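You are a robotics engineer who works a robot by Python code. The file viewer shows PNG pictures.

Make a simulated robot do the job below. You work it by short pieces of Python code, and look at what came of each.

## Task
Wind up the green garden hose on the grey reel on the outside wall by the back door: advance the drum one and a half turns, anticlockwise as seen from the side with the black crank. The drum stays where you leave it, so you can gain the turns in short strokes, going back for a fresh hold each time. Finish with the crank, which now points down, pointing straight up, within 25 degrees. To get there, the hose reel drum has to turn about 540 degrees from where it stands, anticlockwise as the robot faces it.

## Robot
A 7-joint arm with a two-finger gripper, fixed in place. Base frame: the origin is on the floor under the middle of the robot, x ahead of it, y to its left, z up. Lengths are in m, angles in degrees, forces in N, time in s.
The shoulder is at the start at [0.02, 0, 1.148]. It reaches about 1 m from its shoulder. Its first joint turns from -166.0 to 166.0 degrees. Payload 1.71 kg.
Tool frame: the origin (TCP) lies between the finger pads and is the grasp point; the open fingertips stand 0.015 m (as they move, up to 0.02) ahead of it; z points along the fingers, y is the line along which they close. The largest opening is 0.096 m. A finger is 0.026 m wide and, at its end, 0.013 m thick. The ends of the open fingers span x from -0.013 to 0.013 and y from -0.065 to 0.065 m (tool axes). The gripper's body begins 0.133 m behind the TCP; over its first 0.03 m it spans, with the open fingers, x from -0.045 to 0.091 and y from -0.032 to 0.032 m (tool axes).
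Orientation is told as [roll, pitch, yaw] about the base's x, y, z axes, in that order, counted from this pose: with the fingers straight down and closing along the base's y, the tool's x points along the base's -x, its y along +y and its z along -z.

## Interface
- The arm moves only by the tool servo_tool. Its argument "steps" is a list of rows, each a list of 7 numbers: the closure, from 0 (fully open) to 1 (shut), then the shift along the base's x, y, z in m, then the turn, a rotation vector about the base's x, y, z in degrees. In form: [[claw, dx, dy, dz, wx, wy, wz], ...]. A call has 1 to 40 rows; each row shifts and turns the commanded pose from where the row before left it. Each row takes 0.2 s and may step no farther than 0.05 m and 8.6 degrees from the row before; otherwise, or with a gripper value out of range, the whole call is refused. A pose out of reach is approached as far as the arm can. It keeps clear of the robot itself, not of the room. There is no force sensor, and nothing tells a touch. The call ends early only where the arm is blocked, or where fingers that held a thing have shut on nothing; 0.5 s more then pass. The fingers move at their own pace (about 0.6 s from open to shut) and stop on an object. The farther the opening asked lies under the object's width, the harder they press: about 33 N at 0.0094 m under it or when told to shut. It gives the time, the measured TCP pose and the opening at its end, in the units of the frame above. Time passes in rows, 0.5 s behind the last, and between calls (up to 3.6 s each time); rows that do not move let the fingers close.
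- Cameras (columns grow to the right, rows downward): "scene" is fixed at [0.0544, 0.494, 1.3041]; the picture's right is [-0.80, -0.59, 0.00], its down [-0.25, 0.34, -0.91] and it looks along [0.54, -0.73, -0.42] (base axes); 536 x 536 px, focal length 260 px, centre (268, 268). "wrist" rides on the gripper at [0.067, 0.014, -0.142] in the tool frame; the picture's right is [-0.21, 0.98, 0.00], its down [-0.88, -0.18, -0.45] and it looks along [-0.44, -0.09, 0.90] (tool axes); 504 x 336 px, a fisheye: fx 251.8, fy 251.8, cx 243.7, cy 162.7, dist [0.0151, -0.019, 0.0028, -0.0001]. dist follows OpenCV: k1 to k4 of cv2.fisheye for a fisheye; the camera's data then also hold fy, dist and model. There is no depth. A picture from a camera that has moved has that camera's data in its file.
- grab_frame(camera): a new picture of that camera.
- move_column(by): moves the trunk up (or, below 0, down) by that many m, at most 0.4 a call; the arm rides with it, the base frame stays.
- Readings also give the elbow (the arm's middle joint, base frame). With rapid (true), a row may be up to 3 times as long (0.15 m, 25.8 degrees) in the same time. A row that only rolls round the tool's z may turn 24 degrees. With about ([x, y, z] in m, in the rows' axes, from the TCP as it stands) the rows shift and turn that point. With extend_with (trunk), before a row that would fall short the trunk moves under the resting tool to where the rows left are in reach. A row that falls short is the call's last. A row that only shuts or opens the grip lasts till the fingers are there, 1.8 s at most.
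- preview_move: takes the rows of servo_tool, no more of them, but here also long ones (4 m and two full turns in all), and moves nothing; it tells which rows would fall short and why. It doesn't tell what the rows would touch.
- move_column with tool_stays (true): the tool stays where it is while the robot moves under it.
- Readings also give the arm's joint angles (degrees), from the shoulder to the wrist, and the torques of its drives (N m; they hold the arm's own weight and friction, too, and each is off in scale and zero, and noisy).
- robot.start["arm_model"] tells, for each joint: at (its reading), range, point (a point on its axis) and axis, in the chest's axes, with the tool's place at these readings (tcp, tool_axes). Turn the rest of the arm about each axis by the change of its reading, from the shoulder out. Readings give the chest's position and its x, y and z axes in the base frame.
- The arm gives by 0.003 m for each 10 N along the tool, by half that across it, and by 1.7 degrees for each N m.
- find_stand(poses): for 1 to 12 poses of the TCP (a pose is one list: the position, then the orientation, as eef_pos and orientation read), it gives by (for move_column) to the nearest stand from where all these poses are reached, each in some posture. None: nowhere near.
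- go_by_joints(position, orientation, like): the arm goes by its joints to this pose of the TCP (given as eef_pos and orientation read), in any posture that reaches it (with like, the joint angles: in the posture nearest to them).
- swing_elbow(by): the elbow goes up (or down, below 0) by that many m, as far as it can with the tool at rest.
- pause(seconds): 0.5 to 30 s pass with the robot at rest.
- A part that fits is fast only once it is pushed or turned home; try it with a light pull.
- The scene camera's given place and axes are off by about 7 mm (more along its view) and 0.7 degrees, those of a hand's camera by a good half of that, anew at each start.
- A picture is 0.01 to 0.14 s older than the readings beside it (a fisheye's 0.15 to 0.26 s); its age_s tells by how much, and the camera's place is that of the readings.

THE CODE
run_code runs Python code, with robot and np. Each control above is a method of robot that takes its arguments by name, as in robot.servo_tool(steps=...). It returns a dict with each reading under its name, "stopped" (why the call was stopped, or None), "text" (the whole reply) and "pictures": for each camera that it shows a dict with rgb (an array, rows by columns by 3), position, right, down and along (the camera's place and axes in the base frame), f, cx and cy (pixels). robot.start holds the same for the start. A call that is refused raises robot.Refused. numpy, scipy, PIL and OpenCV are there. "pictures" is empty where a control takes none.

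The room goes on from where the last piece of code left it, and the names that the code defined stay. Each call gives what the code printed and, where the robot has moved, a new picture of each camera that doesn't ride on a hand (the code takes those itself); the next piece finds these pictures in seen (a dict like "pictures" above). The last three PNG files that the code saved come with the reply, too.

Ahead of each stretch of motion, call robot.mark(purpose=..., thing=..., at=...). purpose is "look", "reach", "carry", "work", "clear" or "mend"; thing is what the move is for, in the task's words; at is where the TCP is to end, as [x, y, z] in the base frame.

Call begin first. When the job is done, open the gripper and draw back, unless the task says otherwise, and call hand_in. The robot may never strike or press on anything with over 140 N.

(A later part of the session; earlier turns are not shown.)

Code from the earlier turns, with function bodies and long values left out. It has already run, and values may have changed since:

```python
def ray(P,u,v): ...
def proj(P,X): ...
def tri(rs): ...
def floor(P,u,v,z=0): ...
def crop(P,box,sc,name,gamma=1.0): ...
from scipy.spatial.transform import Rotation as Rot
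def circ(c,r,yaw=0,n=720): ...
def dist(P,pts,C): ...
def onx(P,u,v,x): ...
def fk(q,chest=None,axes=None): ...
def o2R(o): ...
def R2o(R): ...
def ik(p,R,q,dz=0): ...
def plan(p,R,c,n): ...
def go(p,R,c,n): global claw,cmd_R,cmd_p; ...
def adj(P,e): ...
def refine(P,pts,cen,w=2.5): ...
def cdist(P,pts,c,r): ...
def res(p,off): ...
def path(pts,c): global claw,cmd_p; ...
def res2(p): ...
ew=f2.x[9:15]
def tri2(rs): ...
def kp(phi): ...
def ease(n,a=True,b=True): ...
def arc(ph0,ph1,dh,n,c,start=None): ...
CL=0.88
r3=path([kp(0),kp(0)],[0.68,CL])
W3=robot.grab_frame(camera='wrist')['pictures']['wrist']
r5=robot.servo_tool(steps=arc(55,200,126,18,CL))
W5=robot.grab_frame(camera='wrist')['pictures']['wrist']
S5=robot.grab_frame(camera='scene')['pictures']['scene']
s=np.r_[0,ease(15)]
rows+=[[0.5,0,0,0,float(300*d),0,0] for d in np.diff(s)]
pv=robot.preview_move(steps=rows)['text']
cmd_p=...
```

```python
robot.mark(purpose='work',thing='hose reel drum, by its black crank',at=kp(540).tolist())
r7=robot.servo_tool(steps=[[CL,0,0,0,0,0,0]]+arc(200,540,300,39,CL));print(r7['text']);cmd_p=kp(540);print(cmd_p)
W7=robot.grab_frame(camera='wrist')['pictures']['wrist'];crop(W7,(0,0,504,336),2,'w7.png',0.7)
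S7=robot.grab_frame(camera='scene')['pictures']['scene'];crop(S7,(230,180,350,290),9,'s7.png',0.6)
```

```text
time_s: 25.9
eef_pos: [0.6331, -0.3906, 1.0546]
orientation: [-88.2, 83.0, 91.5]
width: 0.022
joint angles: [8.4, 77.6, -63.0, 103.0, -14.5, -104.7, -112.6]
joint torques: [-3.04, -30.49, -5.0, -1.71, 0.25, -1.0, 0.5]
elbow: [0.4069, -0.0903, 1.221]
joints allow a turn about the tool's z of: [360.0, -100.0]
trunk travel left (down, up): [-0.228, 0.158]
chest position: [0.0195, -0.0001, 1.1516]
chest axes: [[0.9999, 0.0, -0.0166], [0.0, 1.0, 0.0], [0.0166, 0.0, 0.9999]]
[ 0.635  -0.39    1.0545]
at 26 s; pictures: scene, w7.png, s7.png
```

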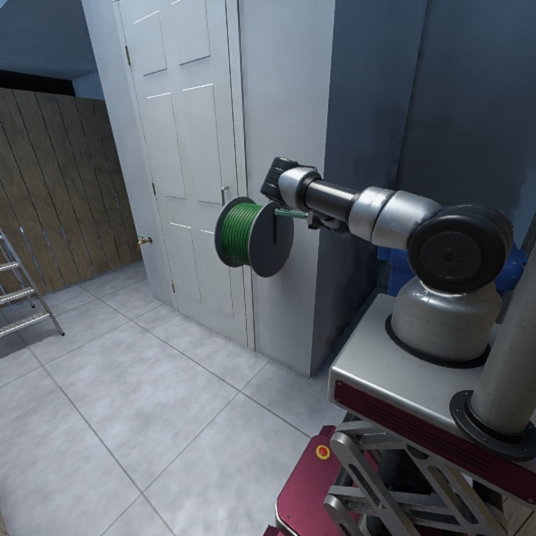

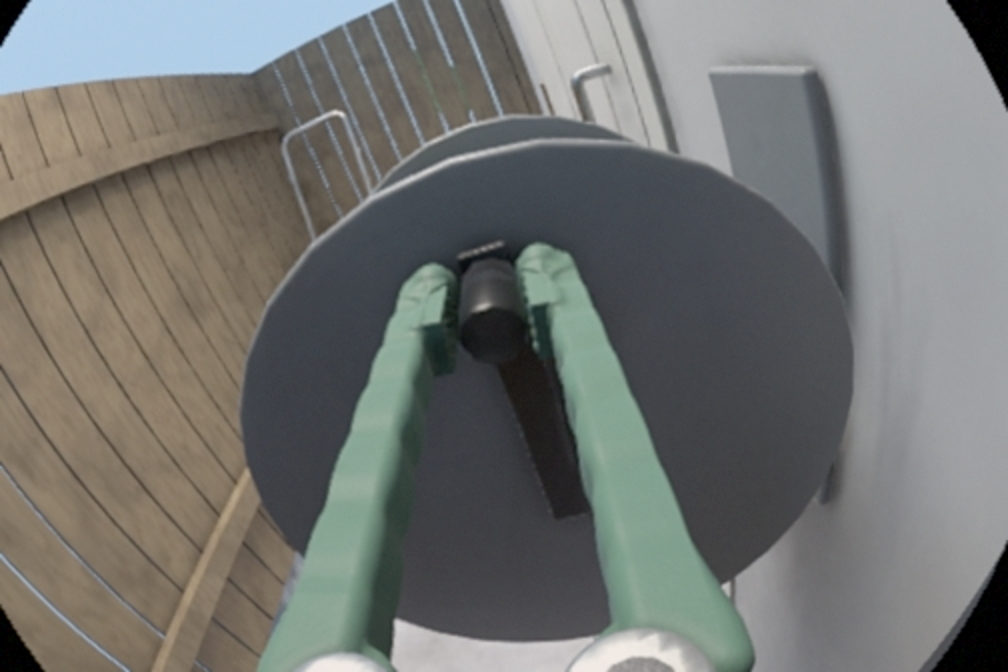

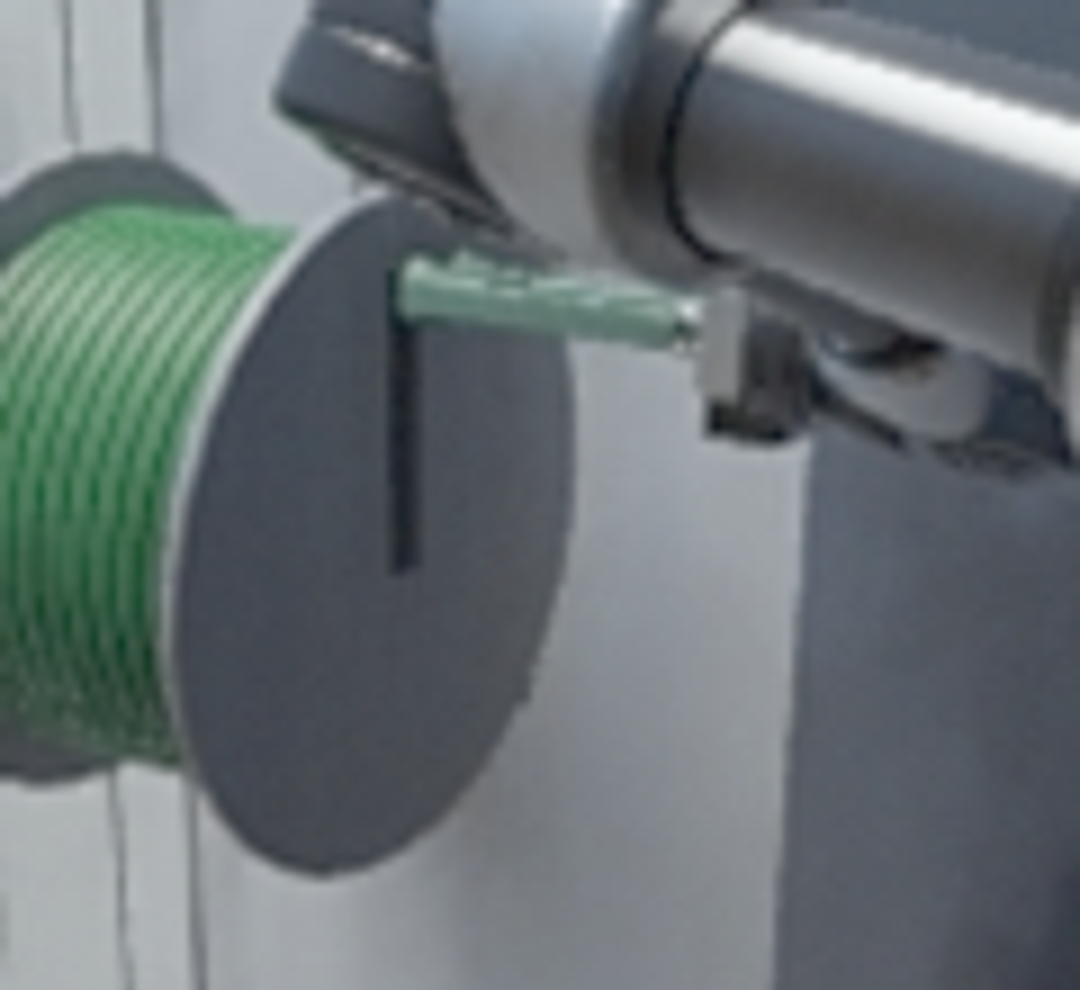

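```python
rows=[[0.5,0,0,0,0,0,0],[0.3,-0.015,0,0,2,0,0],[0.1,-0.03,0,0,6,0,0],[0,-0.035,0,0,8,0,0],[0,-0.03,0,0,8,0,0],[0,-0.015,0,0,4,0,0]]
pv=robot.preview_move(steps=rows)['text'];print(pv)
if 'every row is in reach' in pv:
    robot.mark(purpose='clear',thing='black crank of the hose reel',at=(cmd_p+[-0.125,0,0]).tolist())
    r8=robot.servo_tool(steps=rows);print(r8['text'])
    W8=robot.grab_frame(camera='wrist')['pictures']['wrist'];crop(W8,(0,0,504,336),2,'w8.png',0.7)
    S8=robot.grab_frame(camera='scene')['pictures']['scene'];crop(S8,(230,180,350,290),9,'s8.png',0.6)
    for ph in (535,540,545): print(ph,proj(adj(W8,ew),kp(ph)+[-0.013,0,0])*2)
```

```text
every row is in reach
time_s: 28.0
eef_pos: [0.5097, -0.3921, 1.0532]
orientation: [-89.8, 54.2, 89.7]
width: 0.0956
joint angles: [21.6, 66.9, -52.6, 117.4, -34.3, -117.6, -103.3]
joint torques: [-1.94, -28.72, -4.21, -2.01, 0.37, -3.78, 0.1]
elbow: [0.3603, -0.1695, 1.287]
joints allow a turn about the tool's z of: [310.0, -70.0]
trunk travel left (down, up): [-0.228, 0.158]
chest position: [0.0186, 0.0003, 1.147]
chest axes: [[0.9999, 0.0, -0.0167], [0.0, 1.0, 0.0], [0.0167, 0.0, 0.9999]]
535 [[499.3975 209.9948]]
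540 [[484.6728 224.0009]]
545 [[471.5401 238.9985]]
at 28 s; pictures: scene, w8.png, s8.png
```

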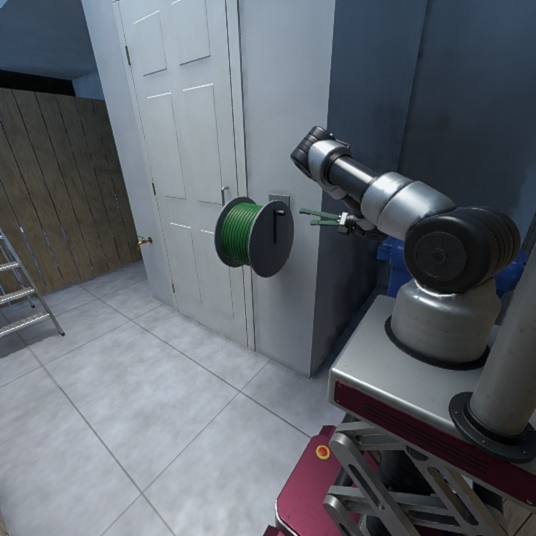

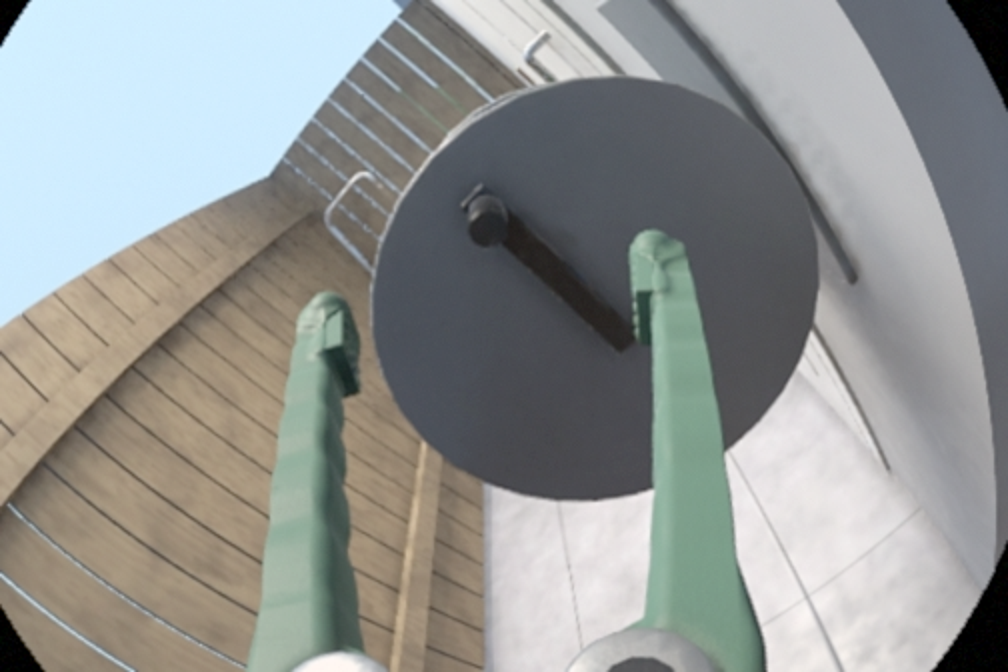

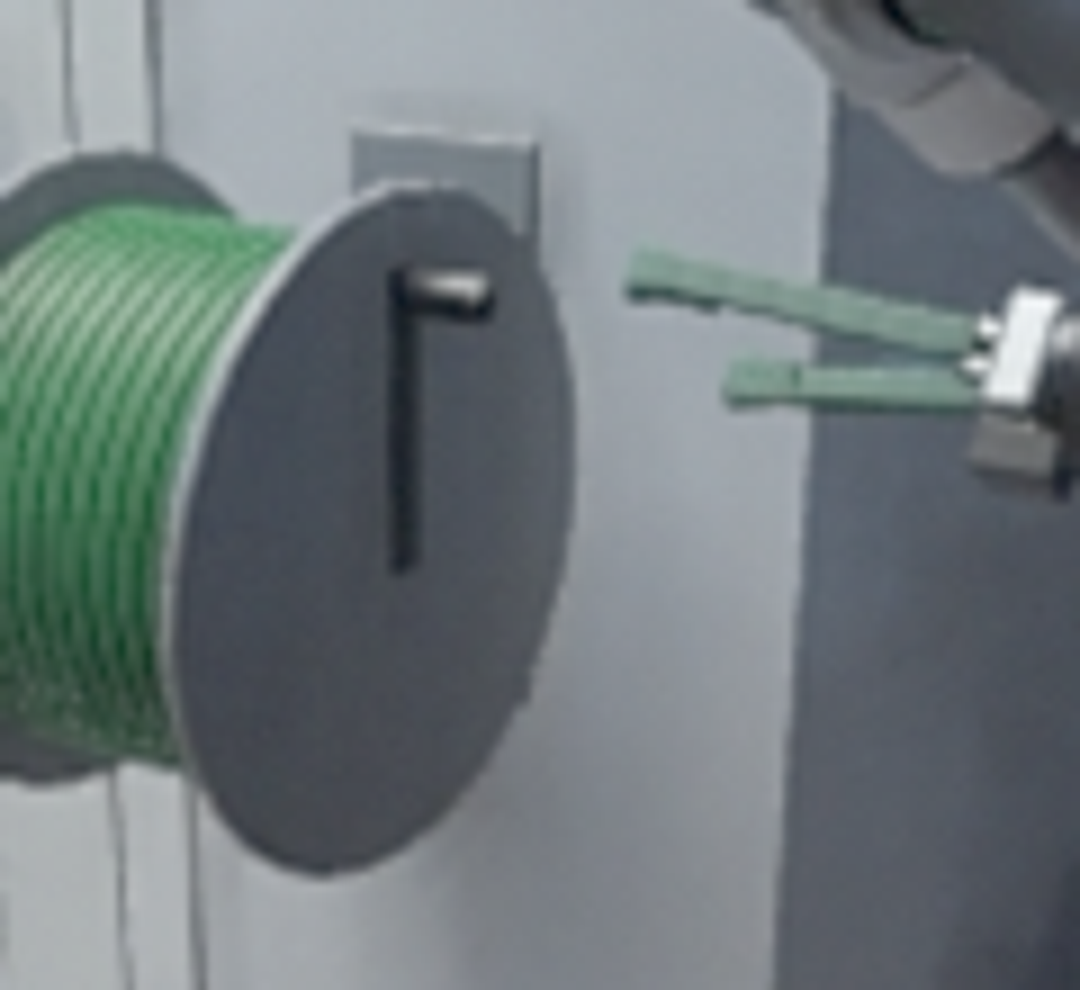

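```python
q=np.array(r8['joint angles']);pa,Ra,_=fk(q,r8['chest position'],r8['chest axes']);q2=q.copy();q2[5]+=12
pb,Rb,_=fk(q2,r8['chest position'],r8['chest axes']);dp=pb-pa;dr=np.degrees(Rot.from_matrix(Rb@Ra.T).as_rotvec());print(dp,dr)
rows=[[0,*map(float,dp/3),*map(float,dr/3)]]*3
pv=robot.preview_move(steps=rows)['text'];print(pv)
if 'every row is in reach' in pv and dp[0]<0.01:
    robot.mark(purpose='clear',thing='black crank of the hose reel',at=(np.array(r8['eef_pos'])+dp).tolist())
    r9=robot.servo_tool(steps=rows);print(r9['text'])
    S9=robot.grab_frame(camera='scene')['pictures']['scene'];crop(S9,(220,130,420,300),5,'s9.png',0.7)
```

```text
[-0.0052 -0.035  -0.0404] [ 0.1743  9.0659 -7.86  ]
every row is in reach
time_s: 29.1
eef_pos: [0.5026, -0.4263, 1.0139]
orientation: [-74.5, 53.3, 94.7]
width: 0.0956
joint angles: [24.4, 64.5, -48.7, 117.1, -37.4, -103.6, -106.4]
joint torques: [-1.93, -28.58, -4.1, -1.94, 0.53, -0.76, 0.06]
elbow: [0.3467, -0.1832, 1.298]
joints allow a turn about the tool's z of: [360.0, -130.0]
trunk travel left (down, up): [-0.228, 0.158]
chest position: [0.0199, -0.0002, 1.1485]
chest axes: [[0.9999, 0.0, -0.0167], [0.0, 1.0, -0.0001], [0.0167, 0.0001, 0.9999]]
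at 29 s; pictures: scene, s9.png
```

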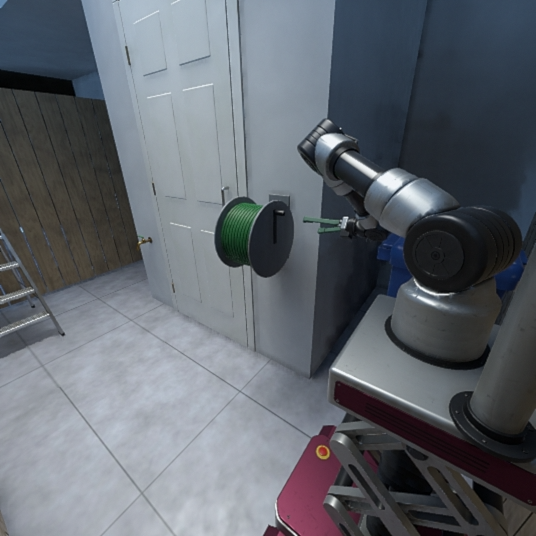

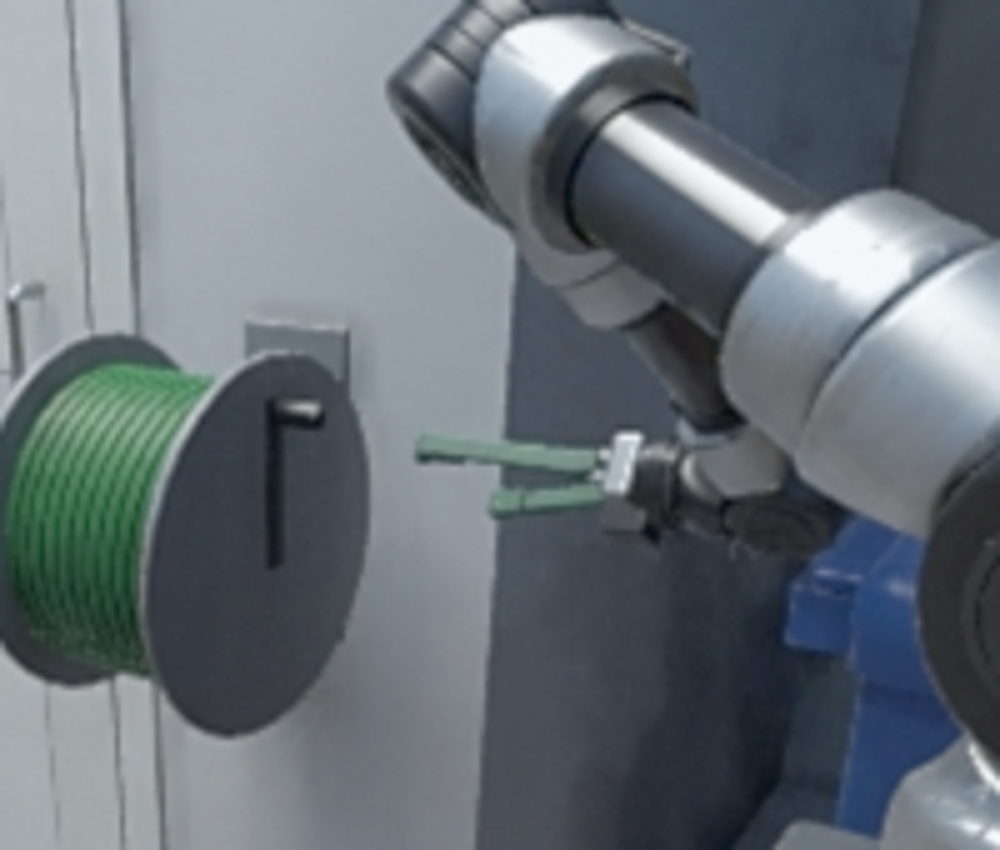

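Request:
hand_in()

```text
Handed in.
```

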